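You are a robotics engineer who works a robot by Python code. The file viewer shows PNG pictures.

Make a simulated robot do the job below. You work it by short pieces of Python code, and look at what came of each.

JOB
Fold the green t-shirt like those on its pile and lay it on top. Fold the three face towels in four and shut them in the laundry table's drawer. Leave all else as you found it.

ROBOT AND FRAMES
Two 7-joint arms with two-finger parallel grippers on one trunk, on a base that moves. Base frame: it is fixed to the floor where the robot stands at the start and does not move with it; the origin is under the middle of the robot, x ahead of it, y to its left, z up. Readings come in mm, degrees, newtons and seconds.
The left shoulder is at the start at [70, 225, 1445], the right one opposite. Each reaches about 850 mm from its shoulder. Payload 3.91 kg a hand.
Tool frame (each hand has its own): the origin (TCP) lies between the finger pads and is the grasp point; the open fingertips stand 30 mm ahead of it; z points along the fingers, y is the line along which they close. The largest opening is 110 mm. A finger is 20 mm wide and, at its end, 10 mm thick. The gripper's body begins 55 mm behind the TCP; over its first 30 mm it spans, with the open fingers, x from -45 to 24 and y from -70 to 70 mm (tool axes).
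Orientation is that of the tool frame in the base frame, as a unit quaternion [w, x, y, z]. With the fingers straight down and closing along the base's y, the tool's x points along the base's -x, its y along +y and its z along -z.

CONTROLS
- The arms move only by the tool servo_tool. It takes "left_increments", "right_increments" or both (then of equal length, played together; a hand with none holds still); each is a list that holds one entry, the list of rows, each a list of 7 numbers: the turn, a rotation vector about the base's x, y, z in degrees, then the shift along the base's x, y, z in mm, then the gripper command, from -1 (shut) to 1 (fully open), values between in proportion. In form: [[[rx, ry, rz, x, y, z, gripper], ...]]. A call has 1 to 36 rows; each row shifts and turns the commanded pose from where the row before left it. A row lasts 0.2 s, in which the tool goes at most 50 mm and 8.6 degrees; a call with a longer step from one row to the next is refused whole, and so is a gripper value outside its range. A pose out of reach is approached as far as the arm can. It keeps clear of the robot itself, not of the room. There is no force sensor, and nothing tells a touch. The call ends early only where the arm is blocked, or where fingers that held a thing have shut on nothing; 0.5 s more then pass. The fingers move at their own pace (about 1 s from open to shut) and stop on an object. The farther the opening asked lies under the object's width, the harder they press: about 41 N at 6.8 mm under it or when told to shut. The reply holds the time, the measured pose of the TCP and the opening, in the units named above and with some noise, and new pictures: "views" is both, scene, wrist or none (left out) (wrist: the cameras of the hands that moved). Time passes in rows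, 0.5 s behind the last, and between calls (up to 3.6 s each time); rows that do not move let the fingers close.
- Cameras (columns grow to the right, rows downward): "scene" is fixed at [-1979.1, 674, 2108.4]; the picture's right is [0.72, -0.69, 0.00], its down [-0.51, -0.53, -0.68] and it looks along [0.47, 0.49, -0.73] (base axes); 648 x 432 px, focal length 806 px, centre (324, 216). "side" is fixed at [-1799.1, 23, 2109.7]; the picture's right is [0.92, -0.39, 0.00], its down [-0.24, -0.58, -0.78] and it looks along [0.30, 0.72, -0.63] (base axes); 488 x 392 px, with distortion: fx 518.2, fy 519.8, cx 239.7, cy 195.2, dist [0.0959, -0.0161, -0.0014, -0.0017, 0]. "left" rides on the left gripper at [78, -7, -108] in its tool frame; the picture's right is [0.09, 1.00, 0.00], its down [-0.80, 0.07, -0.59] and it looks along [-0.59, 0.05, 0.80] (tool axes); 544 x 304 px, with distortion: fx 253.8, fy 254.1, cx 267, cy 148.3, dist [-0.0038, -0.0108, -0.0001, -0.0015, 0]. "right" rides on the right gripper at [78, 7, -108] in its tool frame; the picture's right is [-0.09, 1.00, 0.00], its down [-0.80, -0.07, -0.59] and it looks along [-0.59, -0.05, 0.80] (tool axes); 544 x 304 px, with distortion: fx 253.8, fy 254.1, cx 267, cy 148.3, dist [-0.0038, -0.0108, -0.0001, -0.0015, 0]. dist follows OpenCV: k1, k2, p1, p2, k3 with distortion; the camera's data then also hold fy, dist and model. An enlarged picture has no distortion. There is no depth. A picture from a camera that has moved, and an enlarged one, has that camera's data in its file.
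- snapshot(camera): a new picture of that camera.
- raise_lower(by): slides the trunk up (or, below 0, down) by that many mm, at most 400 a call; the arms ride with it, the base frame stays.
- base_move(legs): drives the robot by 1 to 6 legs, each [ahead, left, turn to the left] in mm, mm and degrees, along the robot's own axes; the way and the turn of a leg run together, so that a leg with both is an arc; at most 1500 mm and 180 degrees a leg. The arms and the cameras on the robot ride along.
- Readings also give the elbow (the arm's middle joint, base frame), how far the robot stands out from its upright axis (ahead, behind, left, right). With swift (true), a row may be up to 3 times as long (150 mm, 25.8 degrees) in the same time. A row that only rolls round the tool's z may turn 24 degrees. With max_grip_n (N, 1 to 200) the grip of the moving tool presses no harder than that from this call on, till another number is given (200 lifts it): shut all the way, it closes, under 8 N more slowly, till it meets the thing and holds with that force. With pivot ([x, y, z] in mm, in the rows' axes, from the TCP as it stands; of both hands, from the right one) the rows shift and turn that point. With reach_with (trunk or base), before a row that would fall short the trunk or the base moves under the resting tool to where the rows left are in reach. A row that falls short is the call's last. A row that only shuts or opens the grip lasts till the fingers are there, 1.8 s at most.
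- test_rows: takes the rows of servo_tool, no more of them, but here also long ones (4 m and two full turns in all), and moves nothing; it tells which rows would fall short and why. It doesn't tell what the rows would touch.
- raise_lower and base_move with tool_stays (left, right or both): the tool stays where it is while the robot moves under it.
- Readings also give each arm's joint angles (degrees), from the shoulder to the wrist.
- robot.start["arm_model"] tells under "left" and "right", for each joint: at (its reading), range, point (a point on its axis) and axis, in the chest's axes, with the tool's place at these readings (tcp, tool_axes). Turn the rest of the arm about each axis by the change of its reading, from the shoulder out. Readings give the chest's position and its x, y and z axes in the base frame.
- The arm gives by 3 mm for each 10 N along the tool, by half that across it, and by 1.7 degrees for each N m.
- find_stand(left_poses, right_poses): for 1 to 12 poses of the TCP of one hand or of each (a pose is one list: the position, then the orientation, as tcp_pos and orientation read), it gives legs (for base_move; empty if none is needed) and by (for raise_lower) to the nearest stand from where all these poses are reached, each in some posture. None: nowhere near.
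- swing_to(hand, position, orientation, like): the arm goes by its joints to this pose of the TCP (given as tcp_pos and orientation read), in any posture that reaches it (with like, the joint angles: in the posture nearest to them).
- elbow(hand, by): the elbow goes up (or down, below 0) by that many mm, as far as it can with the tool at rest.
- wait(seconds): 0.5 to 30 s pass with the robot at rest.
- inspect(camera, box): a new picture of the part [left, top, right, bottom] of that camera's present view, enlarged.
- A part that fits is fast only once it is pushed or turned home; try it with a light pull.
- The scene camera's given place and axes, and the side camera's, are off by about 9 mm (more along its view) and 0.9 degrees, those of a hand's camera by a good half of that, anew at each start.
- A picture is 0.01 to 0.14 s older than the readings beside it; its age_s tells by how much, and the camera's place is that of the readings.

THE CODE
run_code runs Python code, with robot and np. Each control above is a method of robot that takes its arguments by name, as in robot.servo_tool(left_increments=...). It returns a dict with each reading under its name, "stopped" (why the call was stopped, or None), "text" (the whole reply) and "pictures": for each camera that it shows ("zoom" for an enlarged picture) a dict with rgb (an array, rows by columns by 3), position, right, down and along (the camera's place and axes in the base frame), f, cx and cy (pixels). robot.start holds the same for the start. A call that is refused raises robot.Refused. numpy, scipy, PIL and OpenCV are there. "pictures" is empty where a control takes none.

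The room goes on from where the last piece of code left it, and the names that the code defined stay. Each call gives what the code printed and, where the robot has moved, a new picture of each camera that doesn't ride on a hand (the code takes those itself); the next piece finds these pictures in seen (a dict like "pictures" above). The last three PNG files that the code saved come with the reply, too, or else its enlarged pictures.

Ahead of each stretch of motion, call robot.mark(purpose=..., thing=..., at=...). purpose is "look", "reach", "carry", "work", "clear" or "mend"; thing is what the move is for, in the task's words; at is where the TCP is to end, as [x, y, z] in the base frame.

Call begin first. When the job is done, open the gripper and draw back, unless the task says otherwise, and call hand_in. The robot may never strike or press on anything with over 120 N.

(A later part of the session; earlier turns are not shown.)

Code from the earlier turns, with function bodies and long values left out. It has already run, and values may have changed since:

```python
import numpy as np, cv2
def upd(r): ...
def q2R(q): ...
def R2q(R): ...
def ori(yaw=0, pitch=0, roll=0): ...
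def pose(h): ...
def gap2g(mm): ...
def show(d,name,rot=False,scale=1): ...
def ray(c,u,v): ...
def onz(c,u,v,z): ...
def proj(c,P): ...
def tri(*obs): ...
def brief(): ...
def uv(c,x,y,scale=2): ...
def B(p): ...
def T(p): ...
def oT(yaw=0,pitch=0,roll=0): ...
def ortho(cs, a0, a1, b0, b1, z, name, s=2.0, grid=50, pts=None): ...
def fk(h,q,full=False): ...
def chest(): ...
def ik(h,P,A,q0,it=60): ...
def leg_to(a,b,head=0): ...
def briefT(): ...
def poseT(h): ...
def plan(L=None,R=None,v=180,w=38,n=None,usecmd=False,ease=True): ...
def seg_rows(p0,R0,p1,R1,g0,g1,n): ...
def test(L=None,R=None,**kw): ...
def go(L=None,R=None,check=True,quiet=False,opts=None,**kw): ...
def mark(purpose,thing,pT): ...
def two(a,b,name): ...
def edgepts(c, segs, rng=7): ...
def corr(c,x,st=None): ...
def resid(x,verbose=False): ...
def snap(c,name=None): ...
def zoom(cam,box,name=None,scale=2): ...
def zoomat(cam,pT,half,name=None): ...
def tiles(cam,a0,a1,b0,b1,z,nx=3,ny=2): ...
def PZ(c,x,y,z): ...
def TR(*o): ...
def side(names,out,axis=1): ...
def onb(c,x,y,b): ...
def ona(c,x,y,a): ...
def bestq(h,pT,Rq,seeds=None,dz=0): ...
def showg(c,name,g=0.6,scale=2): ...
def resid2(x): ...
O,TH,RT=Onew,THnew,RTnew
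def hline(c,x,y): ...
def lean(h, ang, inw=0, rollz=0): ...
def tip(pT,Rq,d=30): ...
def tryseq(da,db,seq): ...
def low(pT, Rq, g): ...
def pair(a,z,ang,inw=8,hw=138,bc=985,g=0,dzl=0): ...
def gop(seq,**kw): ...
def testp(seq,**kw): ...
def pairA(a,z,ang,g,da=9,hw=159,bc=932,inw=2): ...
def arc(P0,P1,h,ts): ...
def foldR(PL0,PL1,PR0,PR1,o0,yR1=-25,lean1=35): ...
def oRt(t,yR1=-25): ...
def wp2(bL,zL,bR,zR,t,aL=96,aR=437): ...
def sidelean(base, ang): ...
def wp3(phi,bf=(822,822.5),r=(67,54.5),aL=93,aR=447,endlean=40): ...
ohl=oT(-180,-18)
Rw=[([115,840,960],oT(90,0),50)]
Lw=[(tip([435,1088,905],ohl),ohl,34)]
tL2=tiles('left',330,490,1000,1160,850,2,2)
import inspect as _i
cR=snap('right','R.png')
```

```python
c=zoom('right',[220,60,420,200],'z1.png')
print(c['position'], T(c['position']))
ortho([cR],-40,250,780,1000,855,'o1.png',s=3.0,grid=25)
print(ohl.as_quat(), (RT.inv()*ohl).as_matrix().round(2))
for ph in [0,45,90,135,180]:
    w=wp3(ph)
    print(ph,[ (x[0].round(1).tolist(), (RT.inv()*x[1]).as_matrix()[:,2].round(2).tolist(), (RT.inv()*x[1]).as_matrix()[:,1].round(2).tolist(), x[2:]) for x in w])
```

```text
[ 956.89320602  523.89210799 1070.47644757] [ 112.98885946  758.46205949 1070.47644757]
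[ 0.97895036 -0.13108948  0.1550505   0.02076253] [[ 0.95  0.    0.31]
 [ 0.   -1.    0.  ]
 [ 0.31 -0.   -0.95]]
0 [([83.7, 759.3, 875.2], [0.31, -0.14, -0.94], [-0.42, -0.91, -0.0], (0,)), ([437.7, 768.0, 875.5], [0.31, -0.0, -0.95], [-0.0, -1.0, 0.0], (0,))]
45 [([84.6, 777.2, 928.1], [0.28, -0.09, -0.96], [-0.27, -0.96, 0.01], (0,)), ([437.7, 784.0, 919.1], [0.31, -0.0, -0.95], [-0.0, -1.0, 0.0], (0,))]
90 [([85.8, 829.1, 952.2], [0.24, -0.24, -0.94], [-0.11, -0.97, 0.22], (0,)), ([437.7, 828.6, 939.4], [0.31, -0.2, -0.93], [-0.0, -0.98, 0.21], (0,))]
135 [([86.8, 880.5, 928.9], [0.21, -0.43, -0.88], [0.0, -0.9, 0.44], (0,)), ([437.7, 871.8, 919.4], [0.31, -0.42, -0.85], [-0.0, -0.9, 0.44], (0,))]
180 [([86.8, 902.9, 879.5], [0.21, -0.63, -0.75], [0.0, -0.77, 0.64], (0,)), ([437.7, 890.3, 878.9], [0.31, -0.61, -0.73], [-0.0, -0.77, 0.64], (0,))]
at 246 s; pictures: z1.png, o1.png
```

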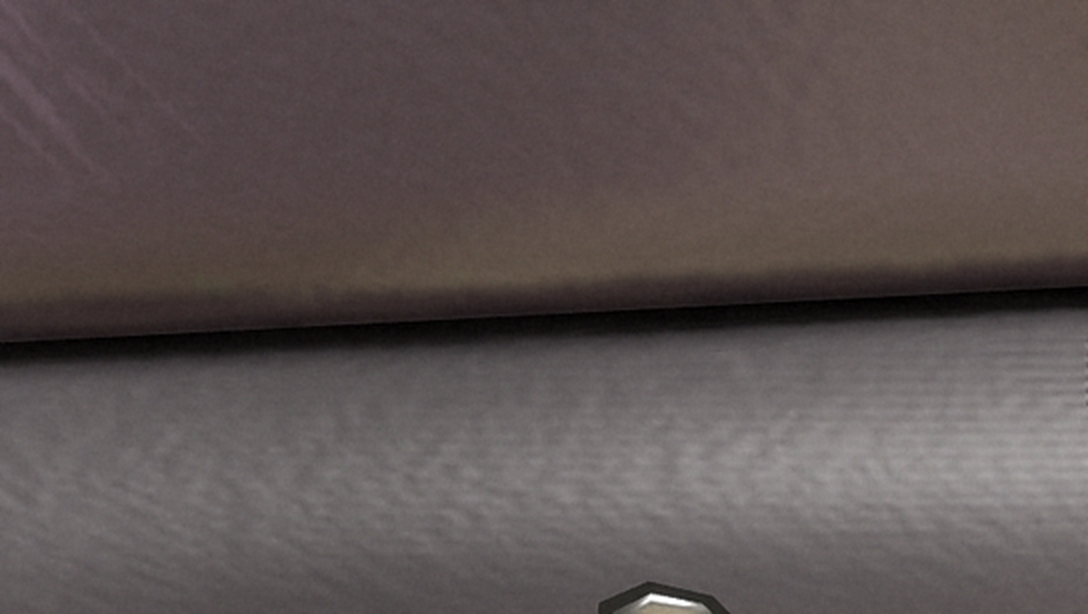

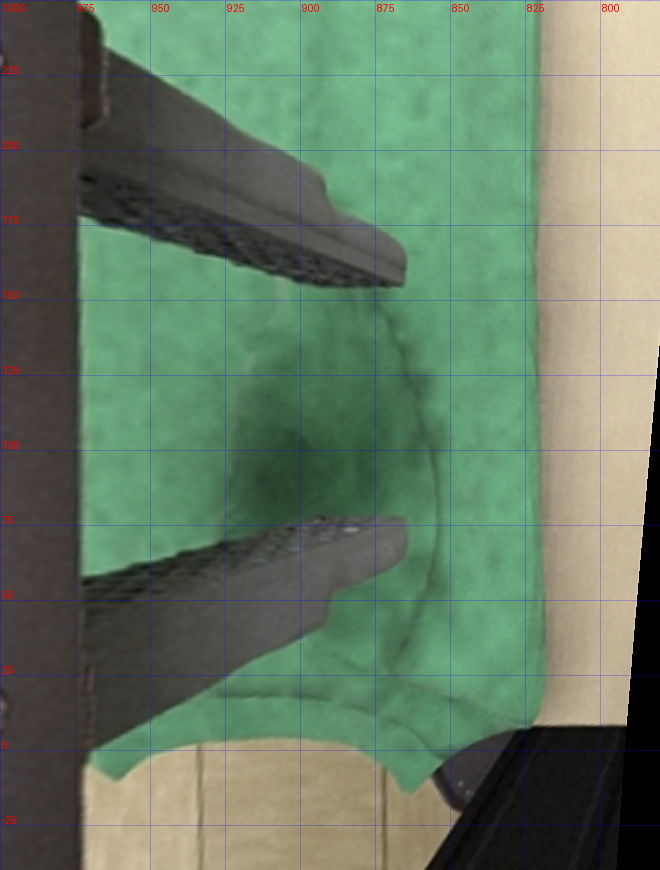

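```python
o1=sidelean(oT(90,0),12)
osl=oT(205,-20)
R1=[(tip([98,858,872],o1),o1,36),(tip([98,868,857],o1),o1,36),(tip([98,900,854.5],o1),o1,36),(tip([98,938,853.5],o1),o1,36),(tip([98,955,875],o1),o1,36)]
print(test(None,R1,v=90))
oh2=sidelean(oT(150,-15),-15)
R2=R1+[(tip([90,1010,930],oh2),oh2,50),(tip([100,1090,925],osl),osl,50)]
print(test(None,R2))
print(bestq('right',tip([100,1090,925],osl),osl))
```

```text
(13, 'every row is in reach')
(24, 'every row is in reach')
[([95.0, -19.0, -108.0, 101.0, -71.0, -19.0, 5.0], 0.0, 4, [143.0, 816.0, 1306.0]), ([45.0, -9.0, -102.0, 98.0, 84.0, -115.0, 172.0], 26.3, 0, [70.0, 766.0, 1075.0]), ([95.0, -19.0, -108.0, 101.0, -71.0, -19.0, 5.0], 0.0, 4, [143.0, 816.0, 1306.0])]
at 246 s; pictures: scene, side
```

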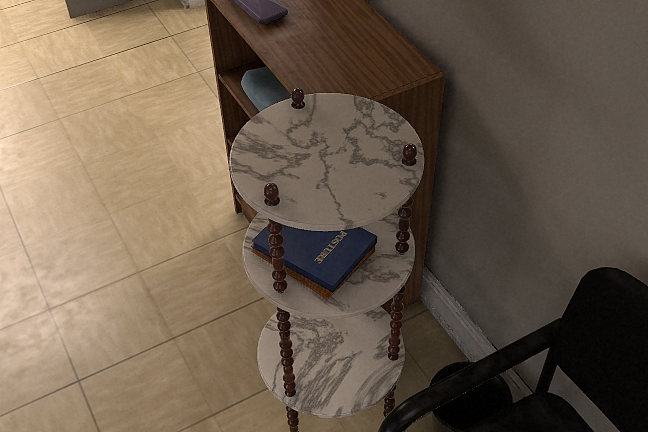

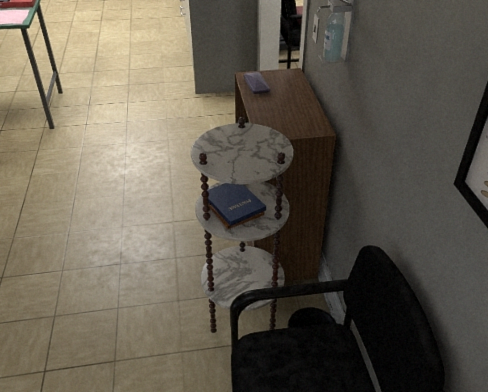

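```python
mark('work','green t-shirt (smooth the right sleeve)',R1[-1][0])
R1b=R1[:-1]+[(tip([98,958,885],o1),o1,44),(tip([96,975,930],oT(100,-4)),oT(100,-4),50)]
go(None,R1b,v=90)
cR=snap('right','R.png')
ortho([cR],-40,250,780,1160,850,'o1.png',s=3.0,grid=25)
```

```text
left [ 426.5 1088.9  933.7] z [ 0.31 -0.   -0.95] y [-0. -1.  0.] gap 33.8 J [99.5, 22.7, -127.1, 75.4, -48.9, 1.6, -34.0] elb [ 146. 1251. 1322.]
right [ 95.7 977.3 959.2] z [ 0.01 -0.07 -1.  ] y [-0.99 -0.17  0.  ] gap 50.5 J [101.9, -4.6, -110.9, 109.8, -69.5, 4.7, 102.9] elb [ 157.  743. 1341.]
t 249.9 base [-204.  926.] -0.1 chest z 1286.6 stopped None
at 250 s; pictures: scene, side, R.png, o1.png
```

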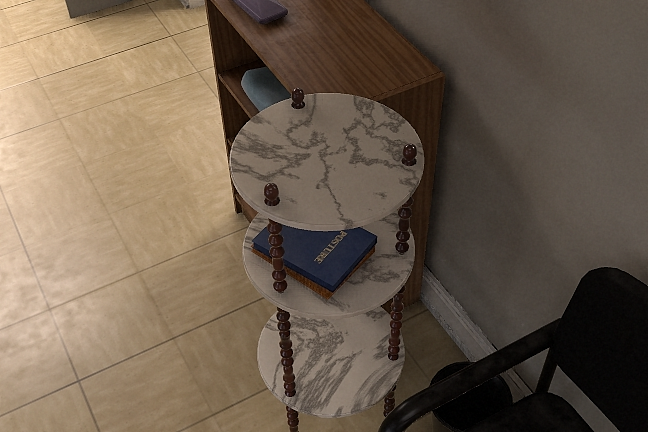

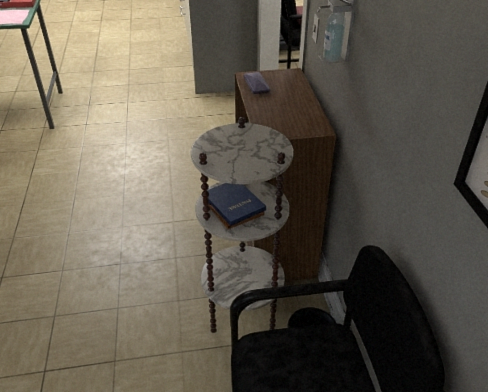

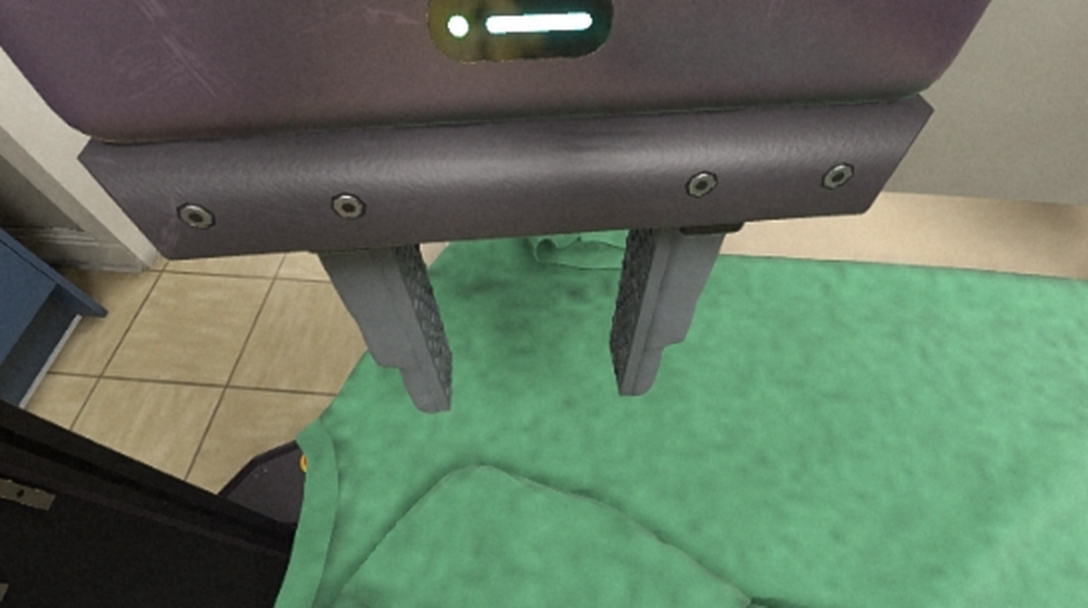

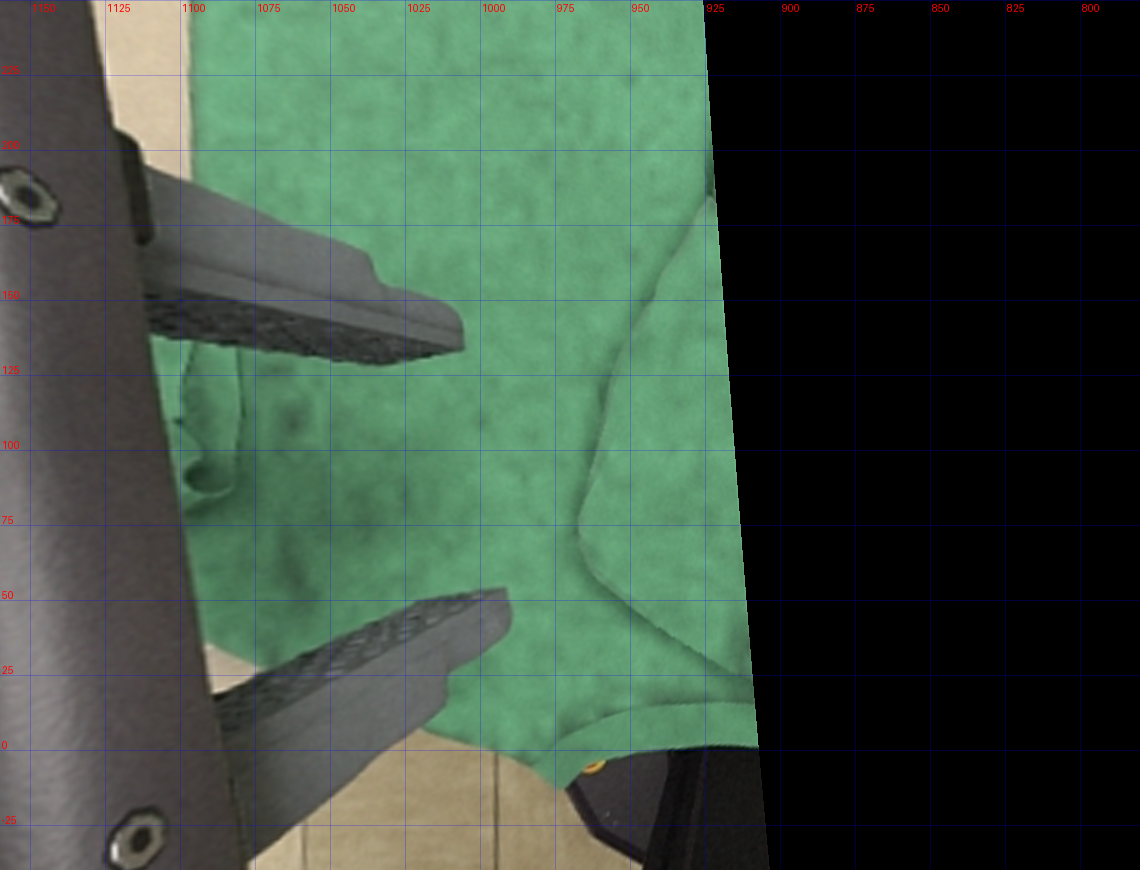

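```python
cL=snap('left','L.png')
ortho([cL],-40,520,760,1160,846,'o1.png',s=1.8,grid=50)
```

```text
at 250 s; pictures: L.png, o1.png
```

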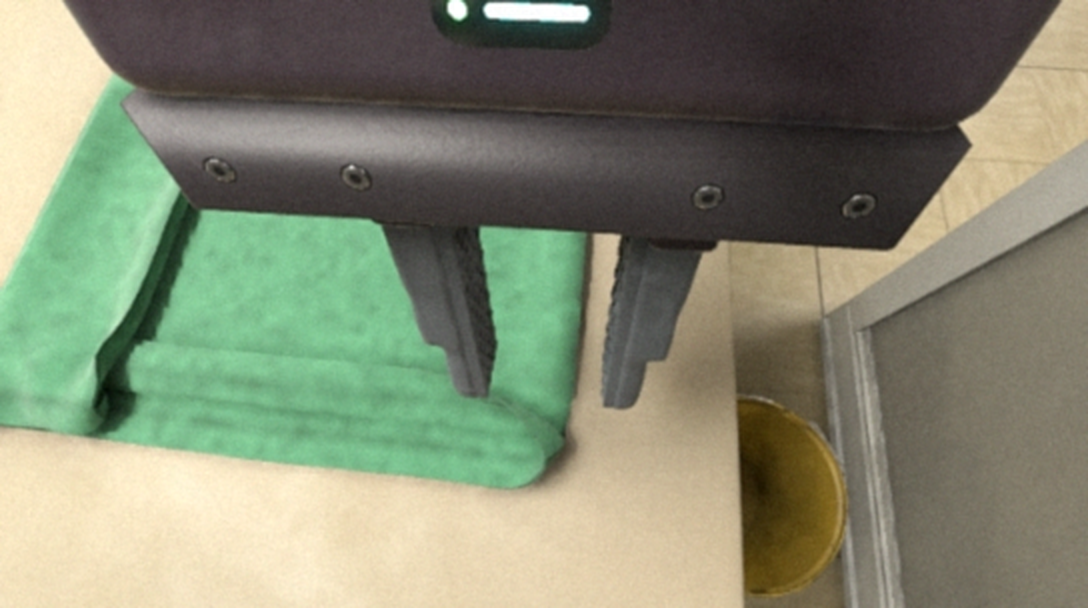

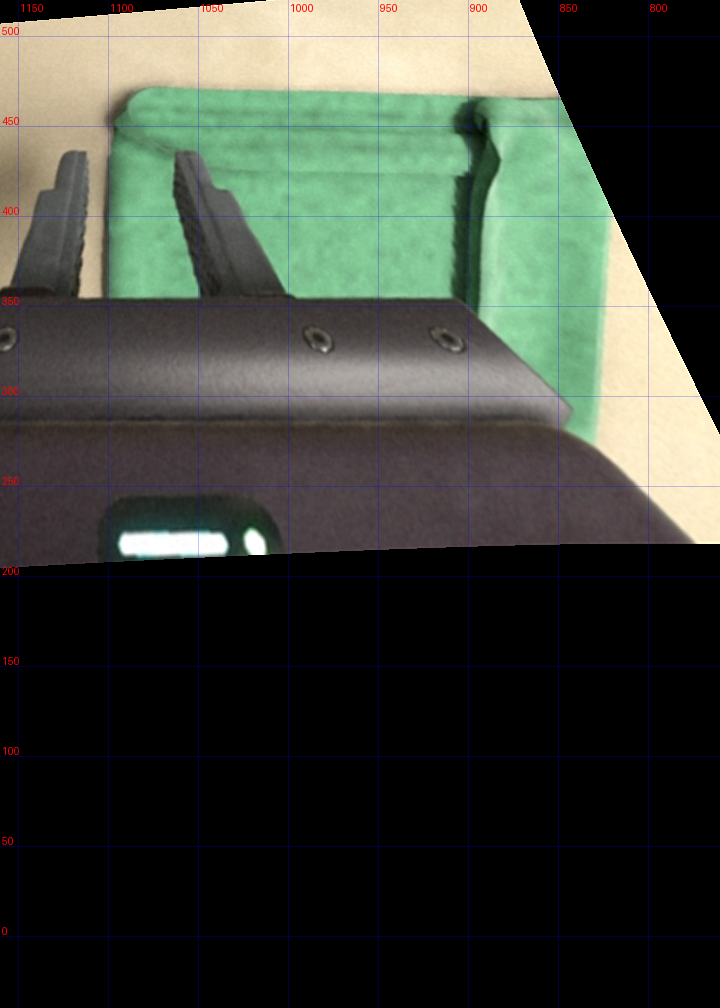

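```python
om=oT(180,-18)
R1=[(np.array([100,1020,985.]),om,50)]
print(test(None,R1+[(tip([100,1110,900],osl),osl,50)]))
mark('reach','green t-shirt (left sleeve)',tip([100,1110,846],osl))
go(None,R1,w=42)
cR=snap('right','R.png')
ortho([cR],-40,250,780,1180,848,'o1.png',s=2.8,grid=25)
```

```text
(15, "right hand would fall short: row 14 (row 14: the arm would meet the robot's body; short by 26.0 mm and 6.0 degrees; another posture of the arm reaches the last pose; with reach_with the robot looks for a place from which the rows are in reach)")
left [ 426.5 1089.1  933.9] z [ 0.31 -0.   -0.95] y [-0. -1.  0.] gap 33.8 J [99.6, 22.7, -127.1, 75.3, -49.0, 1.7, -34.0] elb [ 146. 1251. 1321.]
right [ 100.  1020.1  984.7] z [ 0.31  0.01 -0.95] y [ 0. -1. -0.] gap 50.5 J [114.5, -17.1, -111.4, 113.0, -65.9, -3.6, 38.0] elb [ 124.  806. 1396.]
t 252.5 base [-204.  926.] -0.1 chest z 1285.9 stopped None
at 253 s; pictures: scene, side, R.png, o1.png
```

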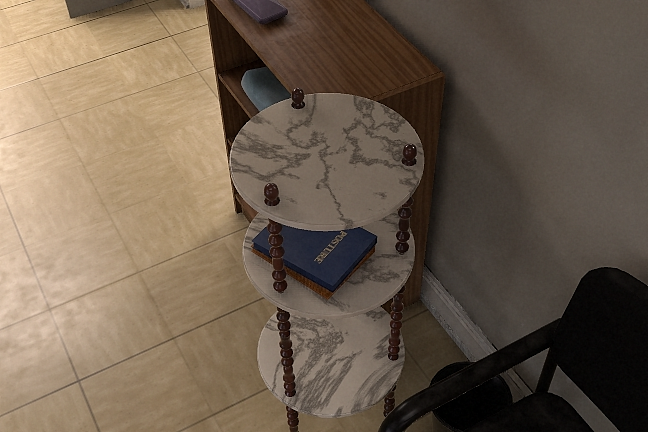

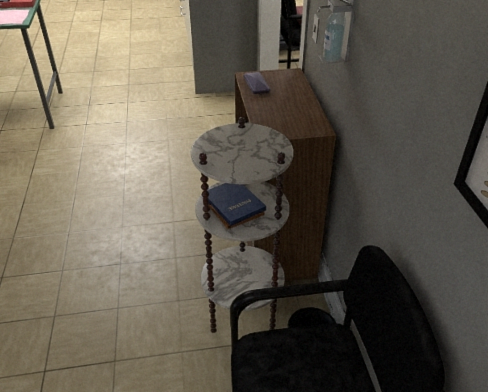

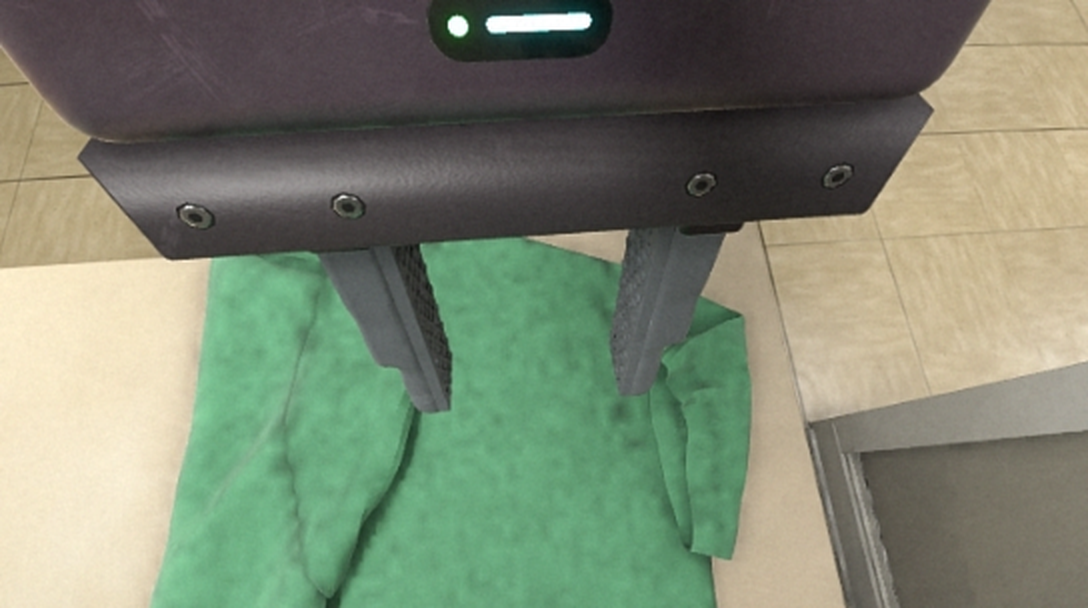

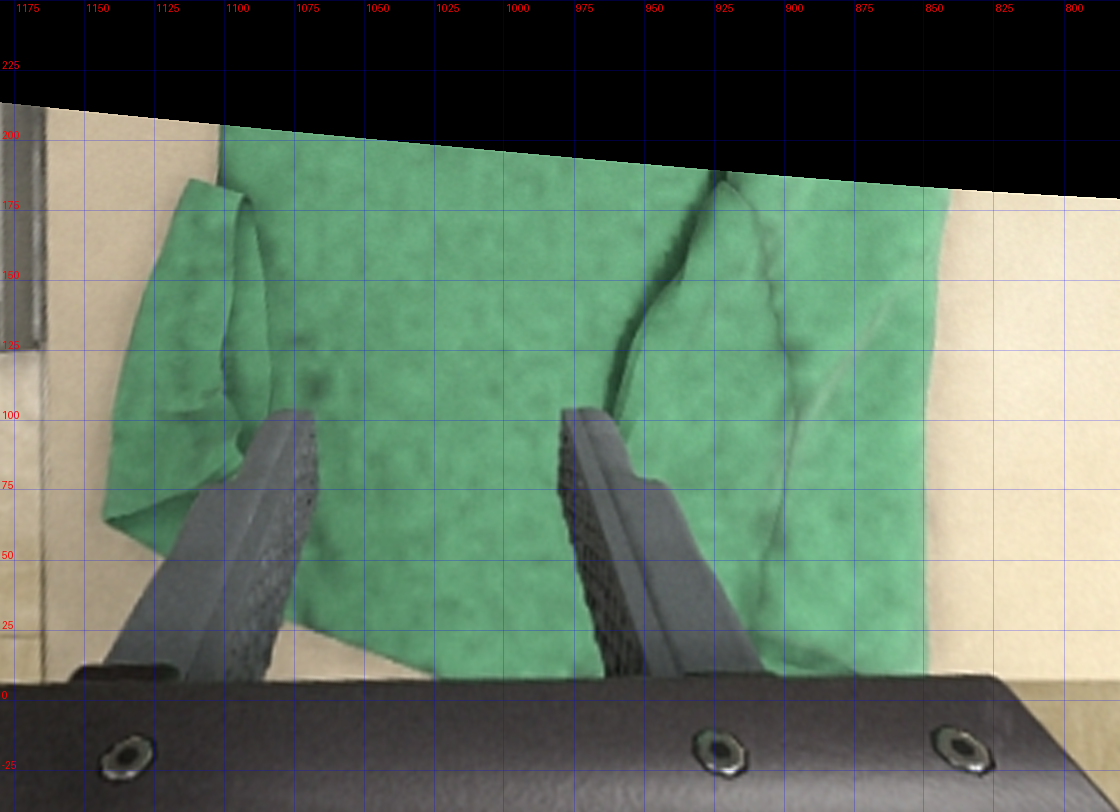

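```python
cR1=cR
c1=zoomat('right',[110,915,850],100,'z1.png')
c2=zoomat('right',[120,1110,848],80,'z2.png')
```

```text
at 253 s; pictures: z1.png, z2.png
```

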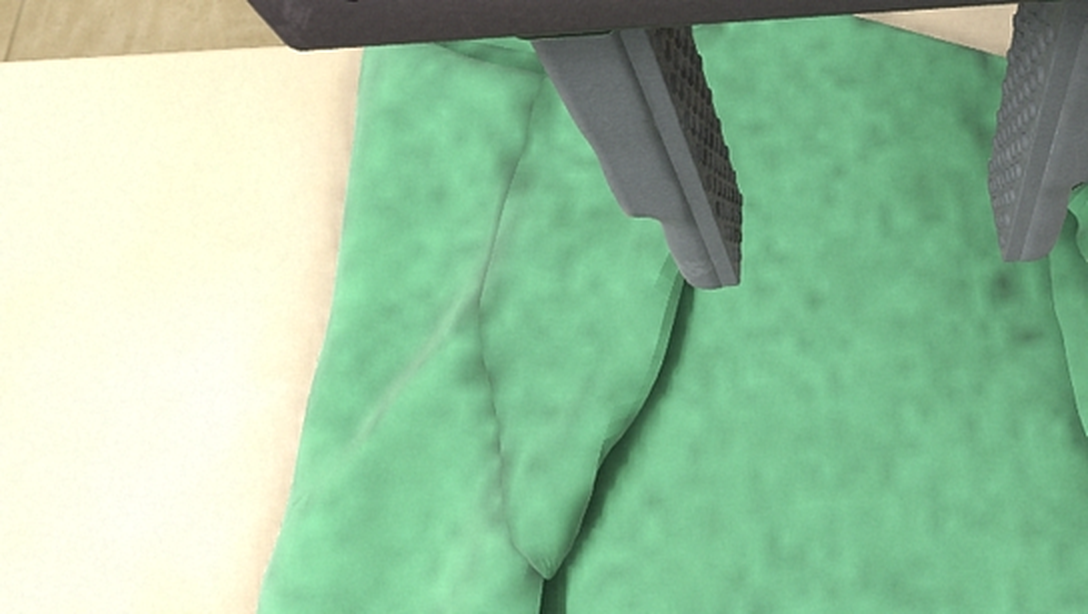

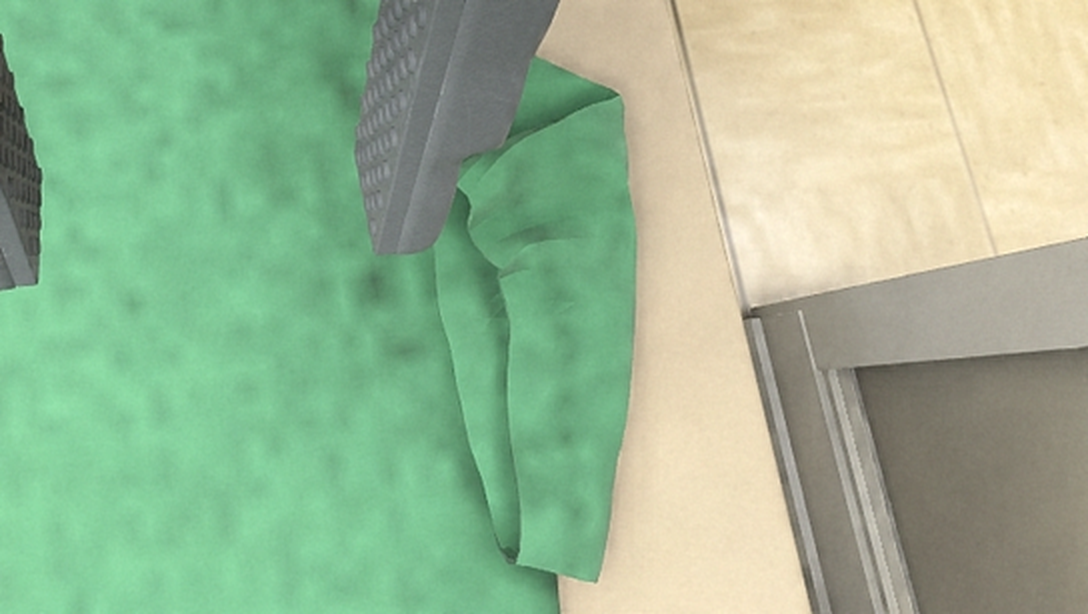

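```python
os_=sidelean(oT(180,-16),-3)
print((RT.inv()*os_).as_matrix().round(3))
R1=[(tip([105,914,875],os_),os_,50),(tip([105,912,851],os_),os_,50)]
mark('mend','green t-shirt (ease the right flap back)',tip([105,860,851],os_))
go(None,R1,v=130,quiet=True)
ca=snap('right','Ra.png')
go(None,[(tip([105,886,851],os_),os_,50)],v=50)
cb=snap('right','Rb.png')
ortho([ca],20,200,780,1060,847,'oa.png',s=2.5,grid=25); ortho([cb],20,200,780,1060,847,'ob.png',s=2.5,grid=25); side(['oa.png','ob.png'],'o1.png',0)
```

```text
[[ 0.961 -0.     0.276]
 [-0.014 -0.999  0.05 ]
 [ 0.275 -0.052 -0.96 ]]
left [ 426.7 1088.3  933.8] z [ 0.31 -0.   -0.95] y [-0. -1.  0.] gap 33.8 J [99.4, 22.7, -127.1, 75.2, -48.8, 1.6, -34.1] elb [ 147. 1251. 1322.]
right [ 97.2 884.4 880. ] z [ 0.28  0.05 -0.96] y [-0.   -1.   -0.05] gap 50.5 J [103.0, -0.9, -135.8, 125.2, -48.6, -28.7, 27.3] elb [ 160.  719. 1341.]
t 255.9 base [-204.  926.] -0.1 chest z 1287.8 stopped None
at 256 s; pictures: scene, side, oa.png, ob.png, o1.png
```

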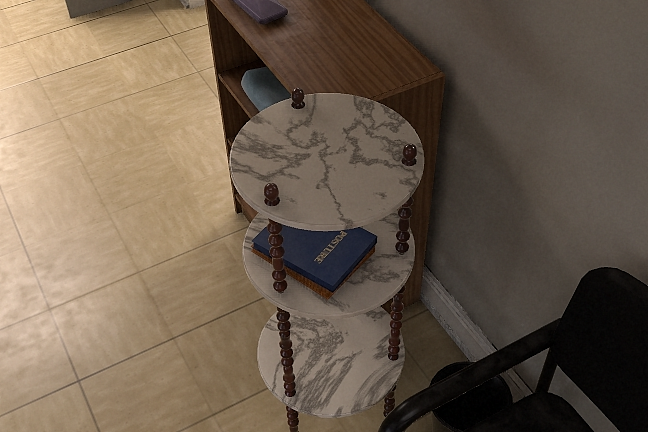

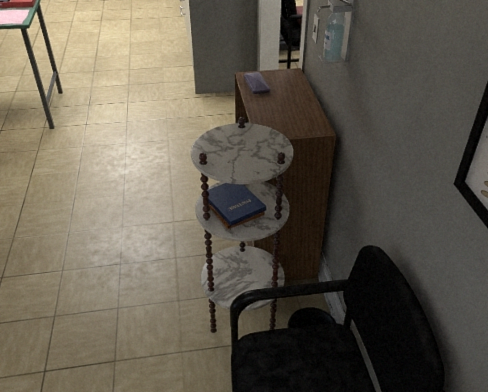

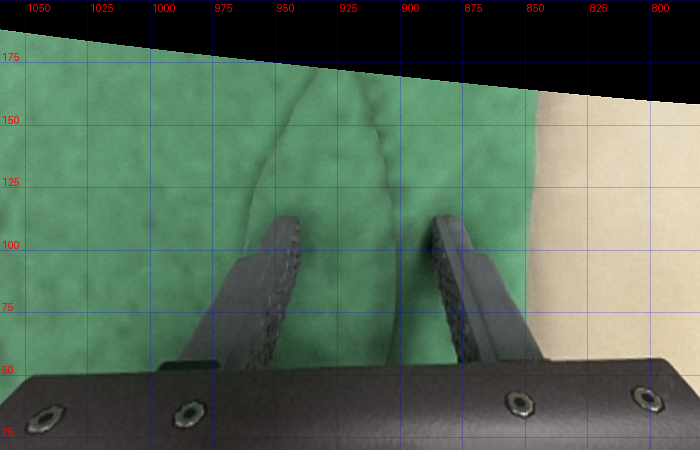

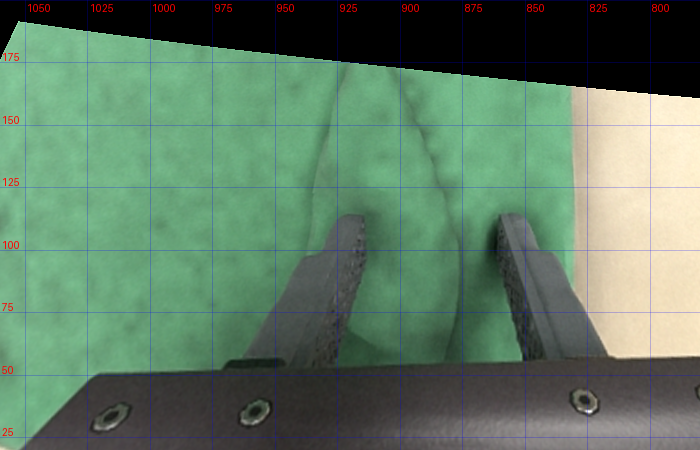

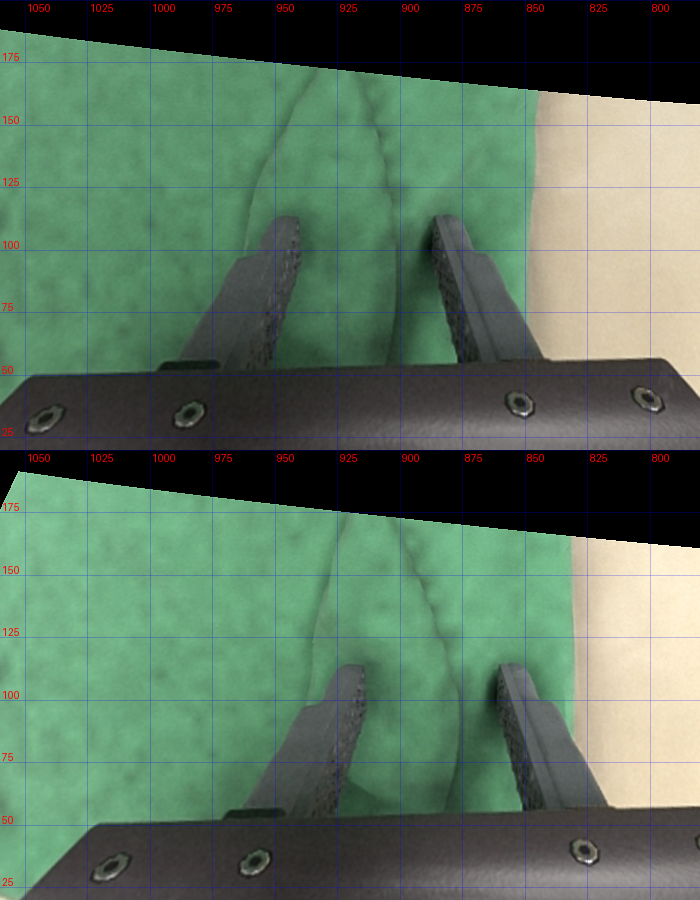

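```python
import cv2
from PIL import Image
def orth_arr(c,a0,a1,b0,b1,z,s=2.0):
    ortho([c],a0,a1,b0,b1,z,'/tmp/_t.png',s=s,grid=10000)
    return np.array(Image.open('/tmp/_t.png').convert('L')).astype(np.float32)
def hp(x): return cv2.GaussianBlur(x,(0,0),2.0)-cv2.GaussianBlur(x,(0,0),10)
A=hp(orth_arr(ca,100,170,985,1045,844)); Bb=hp(orth_arr(cb,80,180,940,1050,844))
res=cv2.matchTemplate(Bb,A[10:-10,10:-10],cv2.TM_CCOEFF_NORMED); _,mx,_,loc=cv2.minMaxLoc(res)
print(mx,'db',(1050-(loc[0]-10)/2)-1045,'da',(180-(loc[1]-10)/2)-170)
cL2=snap('left','L.png'); ortho([cL2],250,520,760,1160,846,'o1.png',s=2.2,grid=50)
```

```text
0.8583343029022217 db -2.5 da -1.0
at 256 s; pictures: _t.png, L.png, o1.png
```

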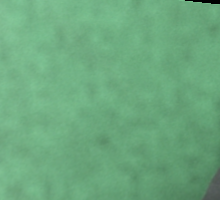

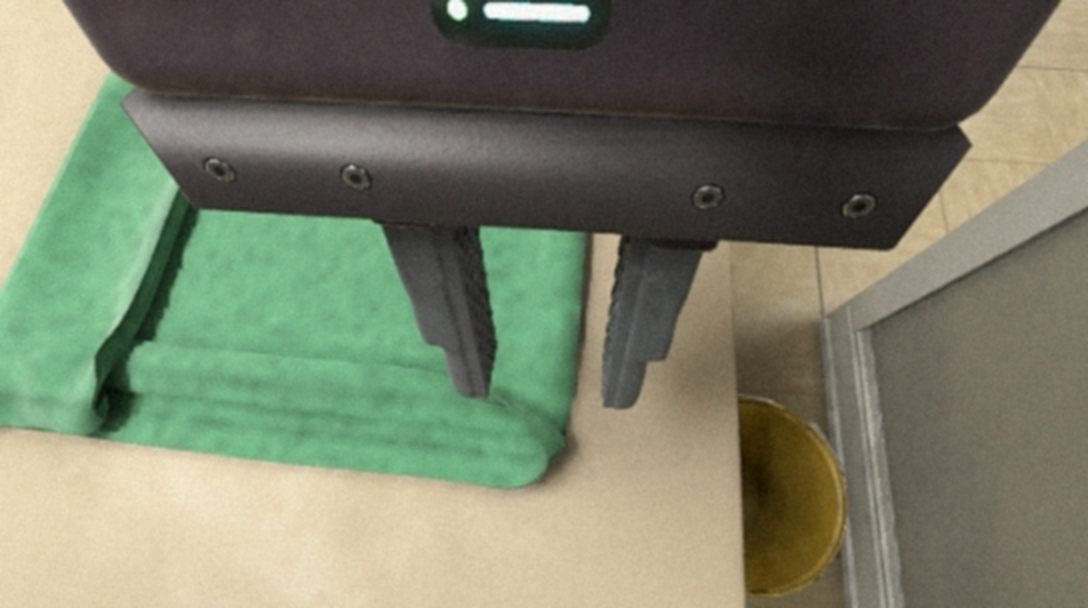

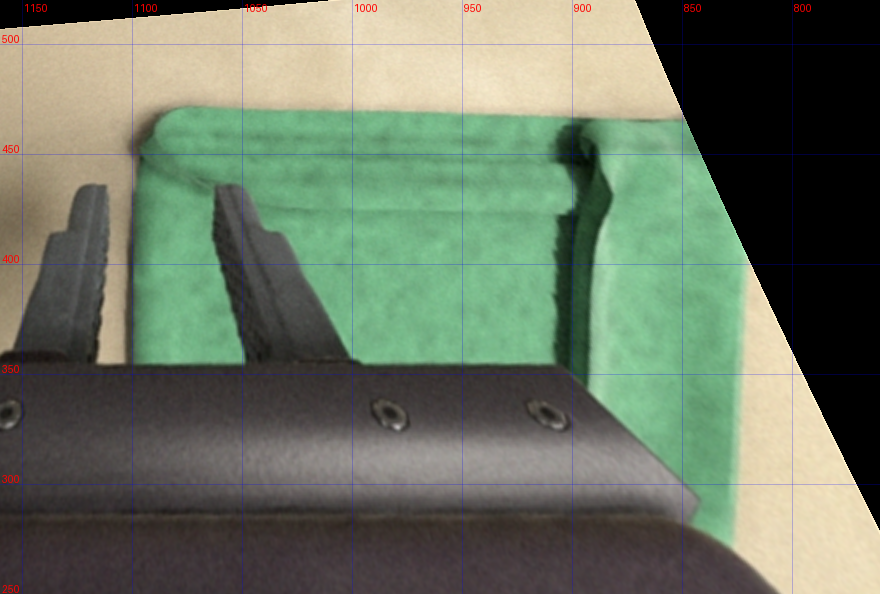

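```python
go(None,[(tip([105,869,851],os_),os_,50),(tip([105,869,853],os_),os_,50),(tip([105,880,900],os_),os_,50)],v=70)
cb=snap('right','Rb.png'); ortho([cb],0,200,780,1060,847,'o1.png',s=3,grid=25)
for yaw,pit in [(180,-18),(180,-25),(190,-20),(190,-28),(200,-22),(205,-20)]:
    o=oT(yaw,pit); om=sidelean(oT(180,-18),-10)
    Rw=[(tip([100,1000,900],om),om,40),(tip([100,1110,872],o),o,40),(tip([100,1123,846],o),o,40)]
    Lw=[(None,None,28),(tip([440,1089,870],ohl),ohl,28),(tip([440,1089,844.6],ohl),ohl,28)]
    print(yaw,pit,test(Lw,Rw))
```

```text
left [ 426.5 1088.6  933.8] z [ 0.31 -0.   -0.95] y [-0. -1.  0.] gap 33.8 J [99.5, 22.7, -127.1, 75.3, -48.9, 1.7, -34.1] elb [ 146. 1251. 1322.]
right [ 96.4 879.  928.6] z [ 0.28  0.05 -0.96] y [-0.   -1.   -0.05] gap 50.5 J [105.1, 7.7, -126.2, 131.8, -59.1, -25.6, 28.0] elb [ 156.  676. 1353.]
t 257.7 base [-204.  926.] -0.1 chest z 1286.7 stopped None
180 -18 (9, "right hand would fall short: row 8, 9 (row 8: the arm would meet the robot's body; short by 30.0 mm and 3.0 degrees; no clear posture reaches the last pose from here; it does with the base 71.0 mm ahead and 71.0 to the left; it does with the tool turned by [14.0, -4.0, 5.0] degrees about the base axes; with reach_with the robot looks for a place from which the rows are in reach)")
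180 -25 (9, "right hand would fall short: row 7, 8 (row 7: the arm would meet the robot's body; short by 30.0 mm and 3.0 degrees; no clear posture reaches the last pose from here; it does with the base 71.0 mm ahead and 71.0 to the left; it does with the tool turned by [13.0, -4.0, 6.0] degrees about the base axes; with reach_with the robot looks for a place from which the rows are in reach)")
190 -20 (9, "right hand would fall short: row 7, 8, 9 (row 7: the arm would meet the robot's body; short by 9.0 mm and 1.0 degrees; no clear posture reaches the last pose from here; it does with the base 71.0 mm ahead and 71.0 to the left; it does with the tool turned by [14.0, -1.0, 5.0] degrees about the base axes; with reach_with the robot looks for a place from which the rows are in reach)")
190 -28 (9, "right hand would fall short: row 7, 8 (row 7: the arm would meet the robot's body; short by 8.0 mm and 1.0 degrees; another posture of the arm reaches the last pose; with reach_with the robot looks for a place from which the rows are in reach)")
200 -22 (9, "right hand would fall short: row 8 (row 8: the arm would meet the robot's body; short by 26.0 mm and 5.0 degrees; the last pose is in reach with the trunk moved by -50.0 mm; with reach_with the robot looks for a place from which the rows are in reach)")
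205 -20 (9, "right hand would fall short: row 8 (row 8: the arm would meet the robot's body; short by 14.0 mm and 3.0 degrees; another posture of the arm reaches the last pose; with reach_with the robot looks for a place from which the rows are in reach)")
at 258 s; pictures: scene, side, Rb.png, o1.png
```

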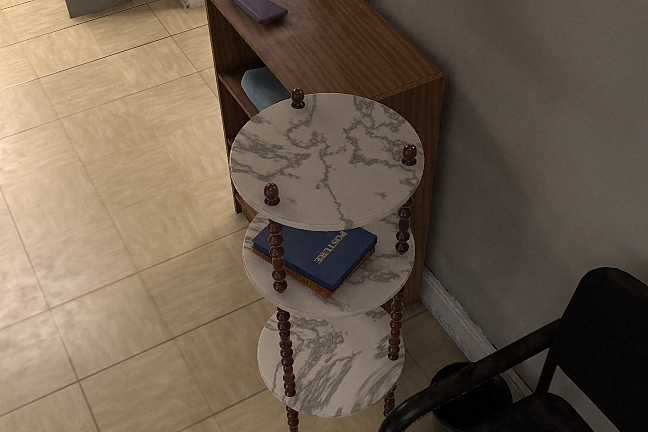

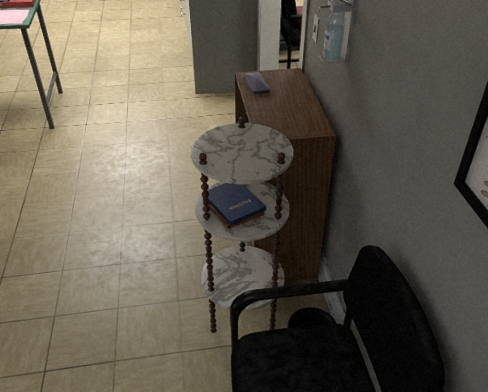

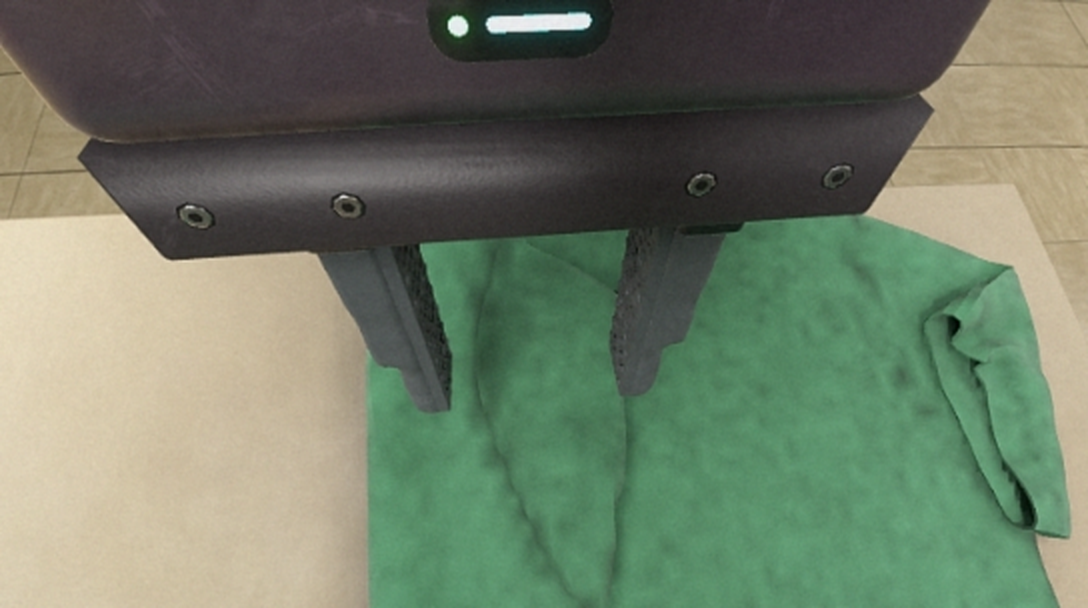

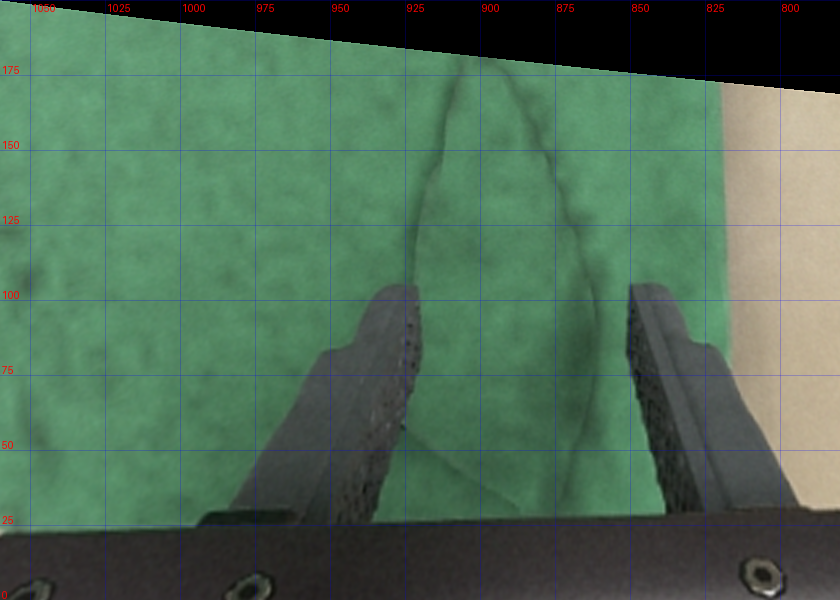

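```python
from scipy.spatial.transform import Slerp
def wp4(phi,bf=(1017,1017),r=(88,58),aS=96,aH=445,endlean=(52,42),oS=None):
    ph=np.radians(phi); out=[]
    for k,(a_,base) in enumerate([(aS,oS if oS is not None else oT(180,-16)),(aH,ohl)]):
        ln=endlean[k]*max(0,(phi-50)/130)
        rr=r[k]-5*max(0,(phi-90)/90)
        b_=bf[k]+rr*np.cos(ph); z_=847+10*min(1,phi/90)+r[k]*np.sin(ph)
        oo=sidelean(base,-ln)
        out.append((tip([a_,b_,z_],oo),oo,0))
    return out[1],out[0]   # left(hem), right(sleeve)
def sh(W,d): return [((None if p is None else np.array(p)-np.array(d,float)),o,g) for p,o,g in W]
for d in [(-10,65,0),(-20,75,0),(-25,90,0)]:
  for yaw,pit in [(180,-16),(188,-18)]:
    o=oT(yaw,pit); om=sidelean(oT(180,-18),-6)
    Rw=[(tip([100,1000,900],om),om,40),(tip([100,1115,872],o),o,40),(tip([100,1123,846],o),o,40)]
    Lw=[(None,None,28),(tip([440,1089,870],ohl),ohl,28),(tip([440,1089,844.6],ohl),ohl,28)]
    for ph in range(20,181,20):
        l,r_=wp4(ph,oS=o); Lw.append(l); Rw.append(r_)
    print(d,yaw,pit,test(sh(Lw,d),sh(Rw,d)))
```

```text
(-10, 65, 0) 180 -16 (23, "left hand would fall short: row 19, 20, 21, 22, 23 (row 19: the arm would meet the robot's body; short by 10.0 mm and 3.0 degrees; no clear posture reaches the last pose from here; it does with the base 0.0 mm ahead and -100.0 to the left and the trunk moved by -150.0; with reach_with the robot looks for a place from which the rows are in reach)")
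(-10, 65, 0) 188 -18 (23, "left hand would fall short: row 19, 20, 21, 22, 23 (row 19: the arm would meet the robot's body; short by 10.0 mm and 3.0 degrees; no clear posture reaches the last pose from here; it does with the base 0.0 mm ahead and -100.0 to the left and the trunk moved by -150.0; with reach_with the robot looks for a place from which the rows are in reach)")
(-20, 75, 0) 180 -16 (23, "left hand would fall short: row 18, 19, 20, 21, 22, 23 (row 18: the arm would meet the robot's body; short by 9.0 mm and 2.0 degrees; no clear posture reaches the last pose from here; it does with the base 141.0 mm ahead and -141.0 to the left; with reach_with the robot looks for a place from which the rows are in reach)")
(-20, 75, 0) 188 -18 (23, "left hand would fall short: row 18, 19, 20, 21, 22, 23 (row 18: the arm would meet the robot's body; short by 9.0 mm and 2.0 degrees; no clear posture reaches the last pose from here; it does with the base 141.0 mm ahead and -141.0 to the left; with reach_with the robot looks for a place from which the rows are in reach)")
(-25, 90, 0) 180 -16 (22, "left hand would fall short: row 16, 17, 18, 19, 20, 21, 22 (row 16: the arm would meet the robot's body; short by 7.0 mm and 2.0 degrees; no clear posture reaches the last pose from here; it does with the base 141.0 mm ahead and -141.0 to the left; with reach_with the robot looks for a place from which the rows are in reach)")
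(-25, 90, 0) 188 -18 (22, "left hand would fall short: row 16, 17, 18, 19, 20, 21, 22 (row 16: the arm would meet the robot's body; short by 7.0 mm and 2.0 degrees; no clear posture reaches the last pose from here; it does with the base 141.0 mm ahead and -141.0 to the left; with reach_with the robot looks for a place from which the rows are in reach)")
at 258 s; pictures: scene, side
```

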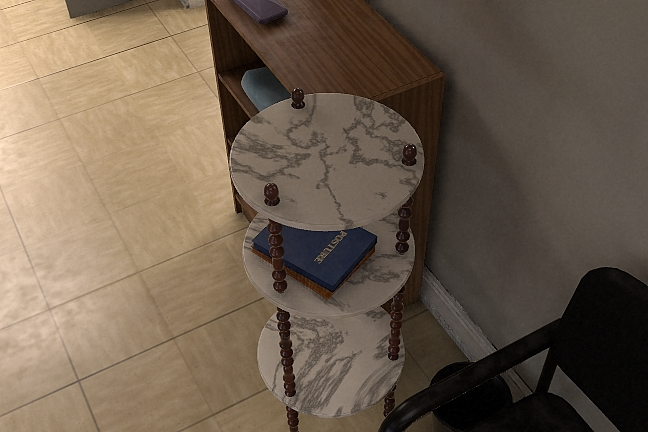

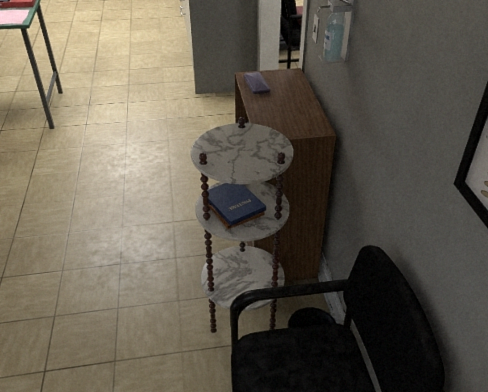

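```python
for d in [(0,30,0),(0,45,0),(0,55,0)]:
  for yaw,pit,el in [(180,-16,(52,42)),(180,-16,(52,32)),(190,-18,(52,36))]:
    o=oT(yaw,pit); om=sidelean(oT(180,-18),-6)
    Rw=[(tip([100,1000,900],om),om,40),(tip([100,1115,872],o),o,40),(tip([100,1123,846],o),o,40)]
    Lw=[(None,None,28),(tip([440,1089,870],ohl),ohl,28),(tip([440,1089,844.6],ohl),ohl,28)]
    for ph in range(20,181,20):
        l,r_=wp4(ph,oS=o,endlean=el); Lw.append(l); Rw.append(r_)
    t=test(sh(Lw,d),sh(Rw,d)); print(d,yaw,pit,el,t[0],t[1][:130])
```

```text
(0, 30, 0) 180 -16 (52, 42) 24 left hand would fall short: row 22, 23, 24 (row 22: the arm would meet the robot's body; short by 7.0 mm and 2.0 degrees; the last
(0, 30, 0) 180 -16 (52, 32) 24 left hand would fall short: row 24 (row 24: the arm would meet the robot's body; short by 8.0 mm and 2.0 degrees; the last pose is
(0, 30, 0) 190 -18 (52, 36) 24 left hand would fall short: row 23, 24 (row 23: the arm would meet the robot's body; short by 7.0 mm and 2.0 degrees; the last pos
(0, 45, 0) 180 -16 (52, 42) 24 left hand would fall short: row 21, 22, 23, 24 (row 21: the arm would meet the robot's body; short by 6.0 mm and 2.0 degrees; the 
(0, 45, 0) 180 -16 (52, 32) 24 left hand would fall short: row 23, 24 (row 23: the arm would meet the robot's body; short by 8.0 mm and 2.0 degrees; the last pos
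(0, 45, 0) 190 -18 (52, 36) 24 left hand would fall short: row 22, 23, 24 (row 22: the arm would meet the robot's body; short by 5.0 mm and 1.0 degrees; the last
(0, 55, 0) 180 -16 (52, 42) 23 left hand would fall short: row 20, 21, 22, 23 (row 20: the arm would meet the robot's body; short by 11.0 mm and 3.0 degrees; no 
(0, 55, 0) 180 -16 (52, 32) 23 left hand would fall short: row 21, 22, 23 (row 21: the arm would meet the robot's body; short by 4.0 mm and 1.0 degrees; the last
(0, 55, 0) 190 -18 (52, 36) 23 left hand would fall short: row 21, 22, 23 (row 21: the arm would meet the robot's body; short by 11.0 mm and 3.0 degrees; the las
at 258 s; pictures: scene, side
```

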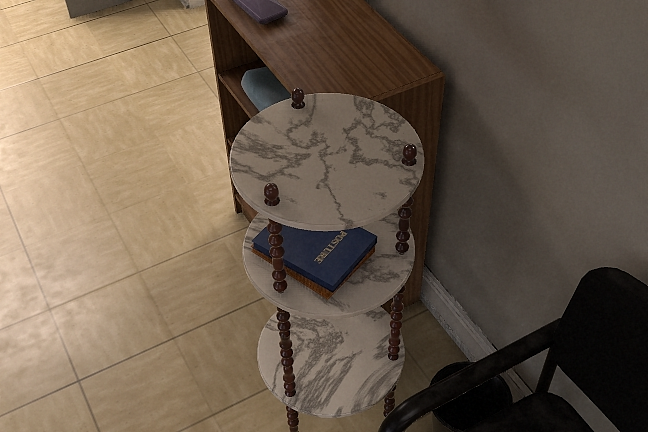

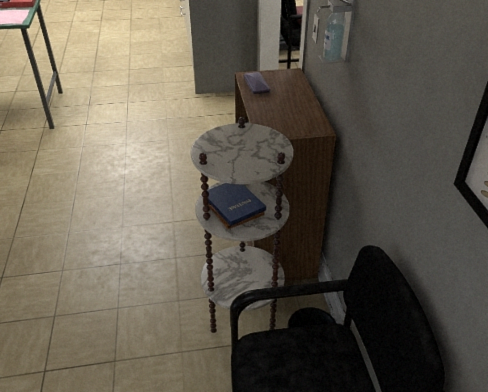

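```python
for d in [(0,0,-50),(0,0,-90),(0,0,-130),(0,20,-50),(0,25,-90)]:
  for yaw,pit,el in [(180,-16,(52,40)),(190,-18,(52,38))]:
    o=oT(yaw,pit); om=sidelean(oT(180,-18),-6)
    Rw=[(tip([100,1000,900],om),om,40),(tip([100,1115,872],o),o,40),(tip([100,1123,846],o),o,40)]
    Lw=[(None,None,28),(tip([440,1089,870],ohl),ohl,28),(tip([440,1089,844.6],ohl),ohl,28)]
    for ph in range(20,181,20):
        l,r_=wp4(ph,oS=o,endlean=el); Lw.append(l); Rw.append(r_)
    t=test(sh(Lw,d),sh(Rw,d)); print(d,yaw,pit,el,t[0],t[1][:130])
```

```text
(0, 0, -50) 180 -16 (52, 40) 25 right hand would fall short: row 7, 8, 9 (row 7: the arm would meet the robot's body; short by 9.0 mm and 0.0 degrees; another pos
(0, 0, -50) 190 -18 (52, 38) 25 right hand would fall short: row 7, 8, 19 (row 7: the arm would meet the robot's body; short by 9.0 mm and 1.0 degrees; another po
(0, 0, -90) 180 -16 (52, 40) 26 left hand would fall short: row 22, 23, 24, 25, 26 (row 22: the arm would meet the robot's body; short by 4.0 mm and 1.0 degrees; 
(0, 0, -90) 190 -18 (52, 38) 26 left hand would fall short: row 23, 24, 25, 26 (row 23: the arm would meet the robot's body; short by 11.0 mm and 3.0 degrees; ano
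(0, 0, -130) 180 -16 (52, 40) 26 left hand would fall short: row 23, 24, 25, 26 (row 23: the arm can't take that pose from this posture; short by 11.0 mm and 3.0 d
(0, 0, -130) 190 -18 (52, 38) 26 left hand would fall short: row 23, 24, 25, 26 (row 23: the arm would meet the robot's body; short by 10.0 mm and 3.0 degrees; ano
(0, 20, -50) 180 -16 (52, 40) 25 right hand would fall short: row 7, 8, 9, 12 (row 7: the arm would meet the robot's body; short by 10.0 mm and 1.0 degrees; anothe
(0, 20, -50) 190 -18 (52, 38) 25 left hand would fall short: row 25 (row 25: the arm would meet the robot's body; short by 8.0 mm and 2.0 degrees; the last pose is
(0, 25, -90) 180 -16 (52, 40) 25 left hand would fall short: row 20, 21, 22, 23, 24, 25 (row 20: the arm would meet the robot's body; short by 4.0 mm and 1.0 degre
(0, 25, -90) 190 -18 (52, 38) 25 left hand would fall short: row 21, 22, 23, 24, 25 (row 21: joint 2 at its end (1 is at the shoulder); short by 11.0 mm and 3.0 de
at 258 s; pictures: scene, side
```

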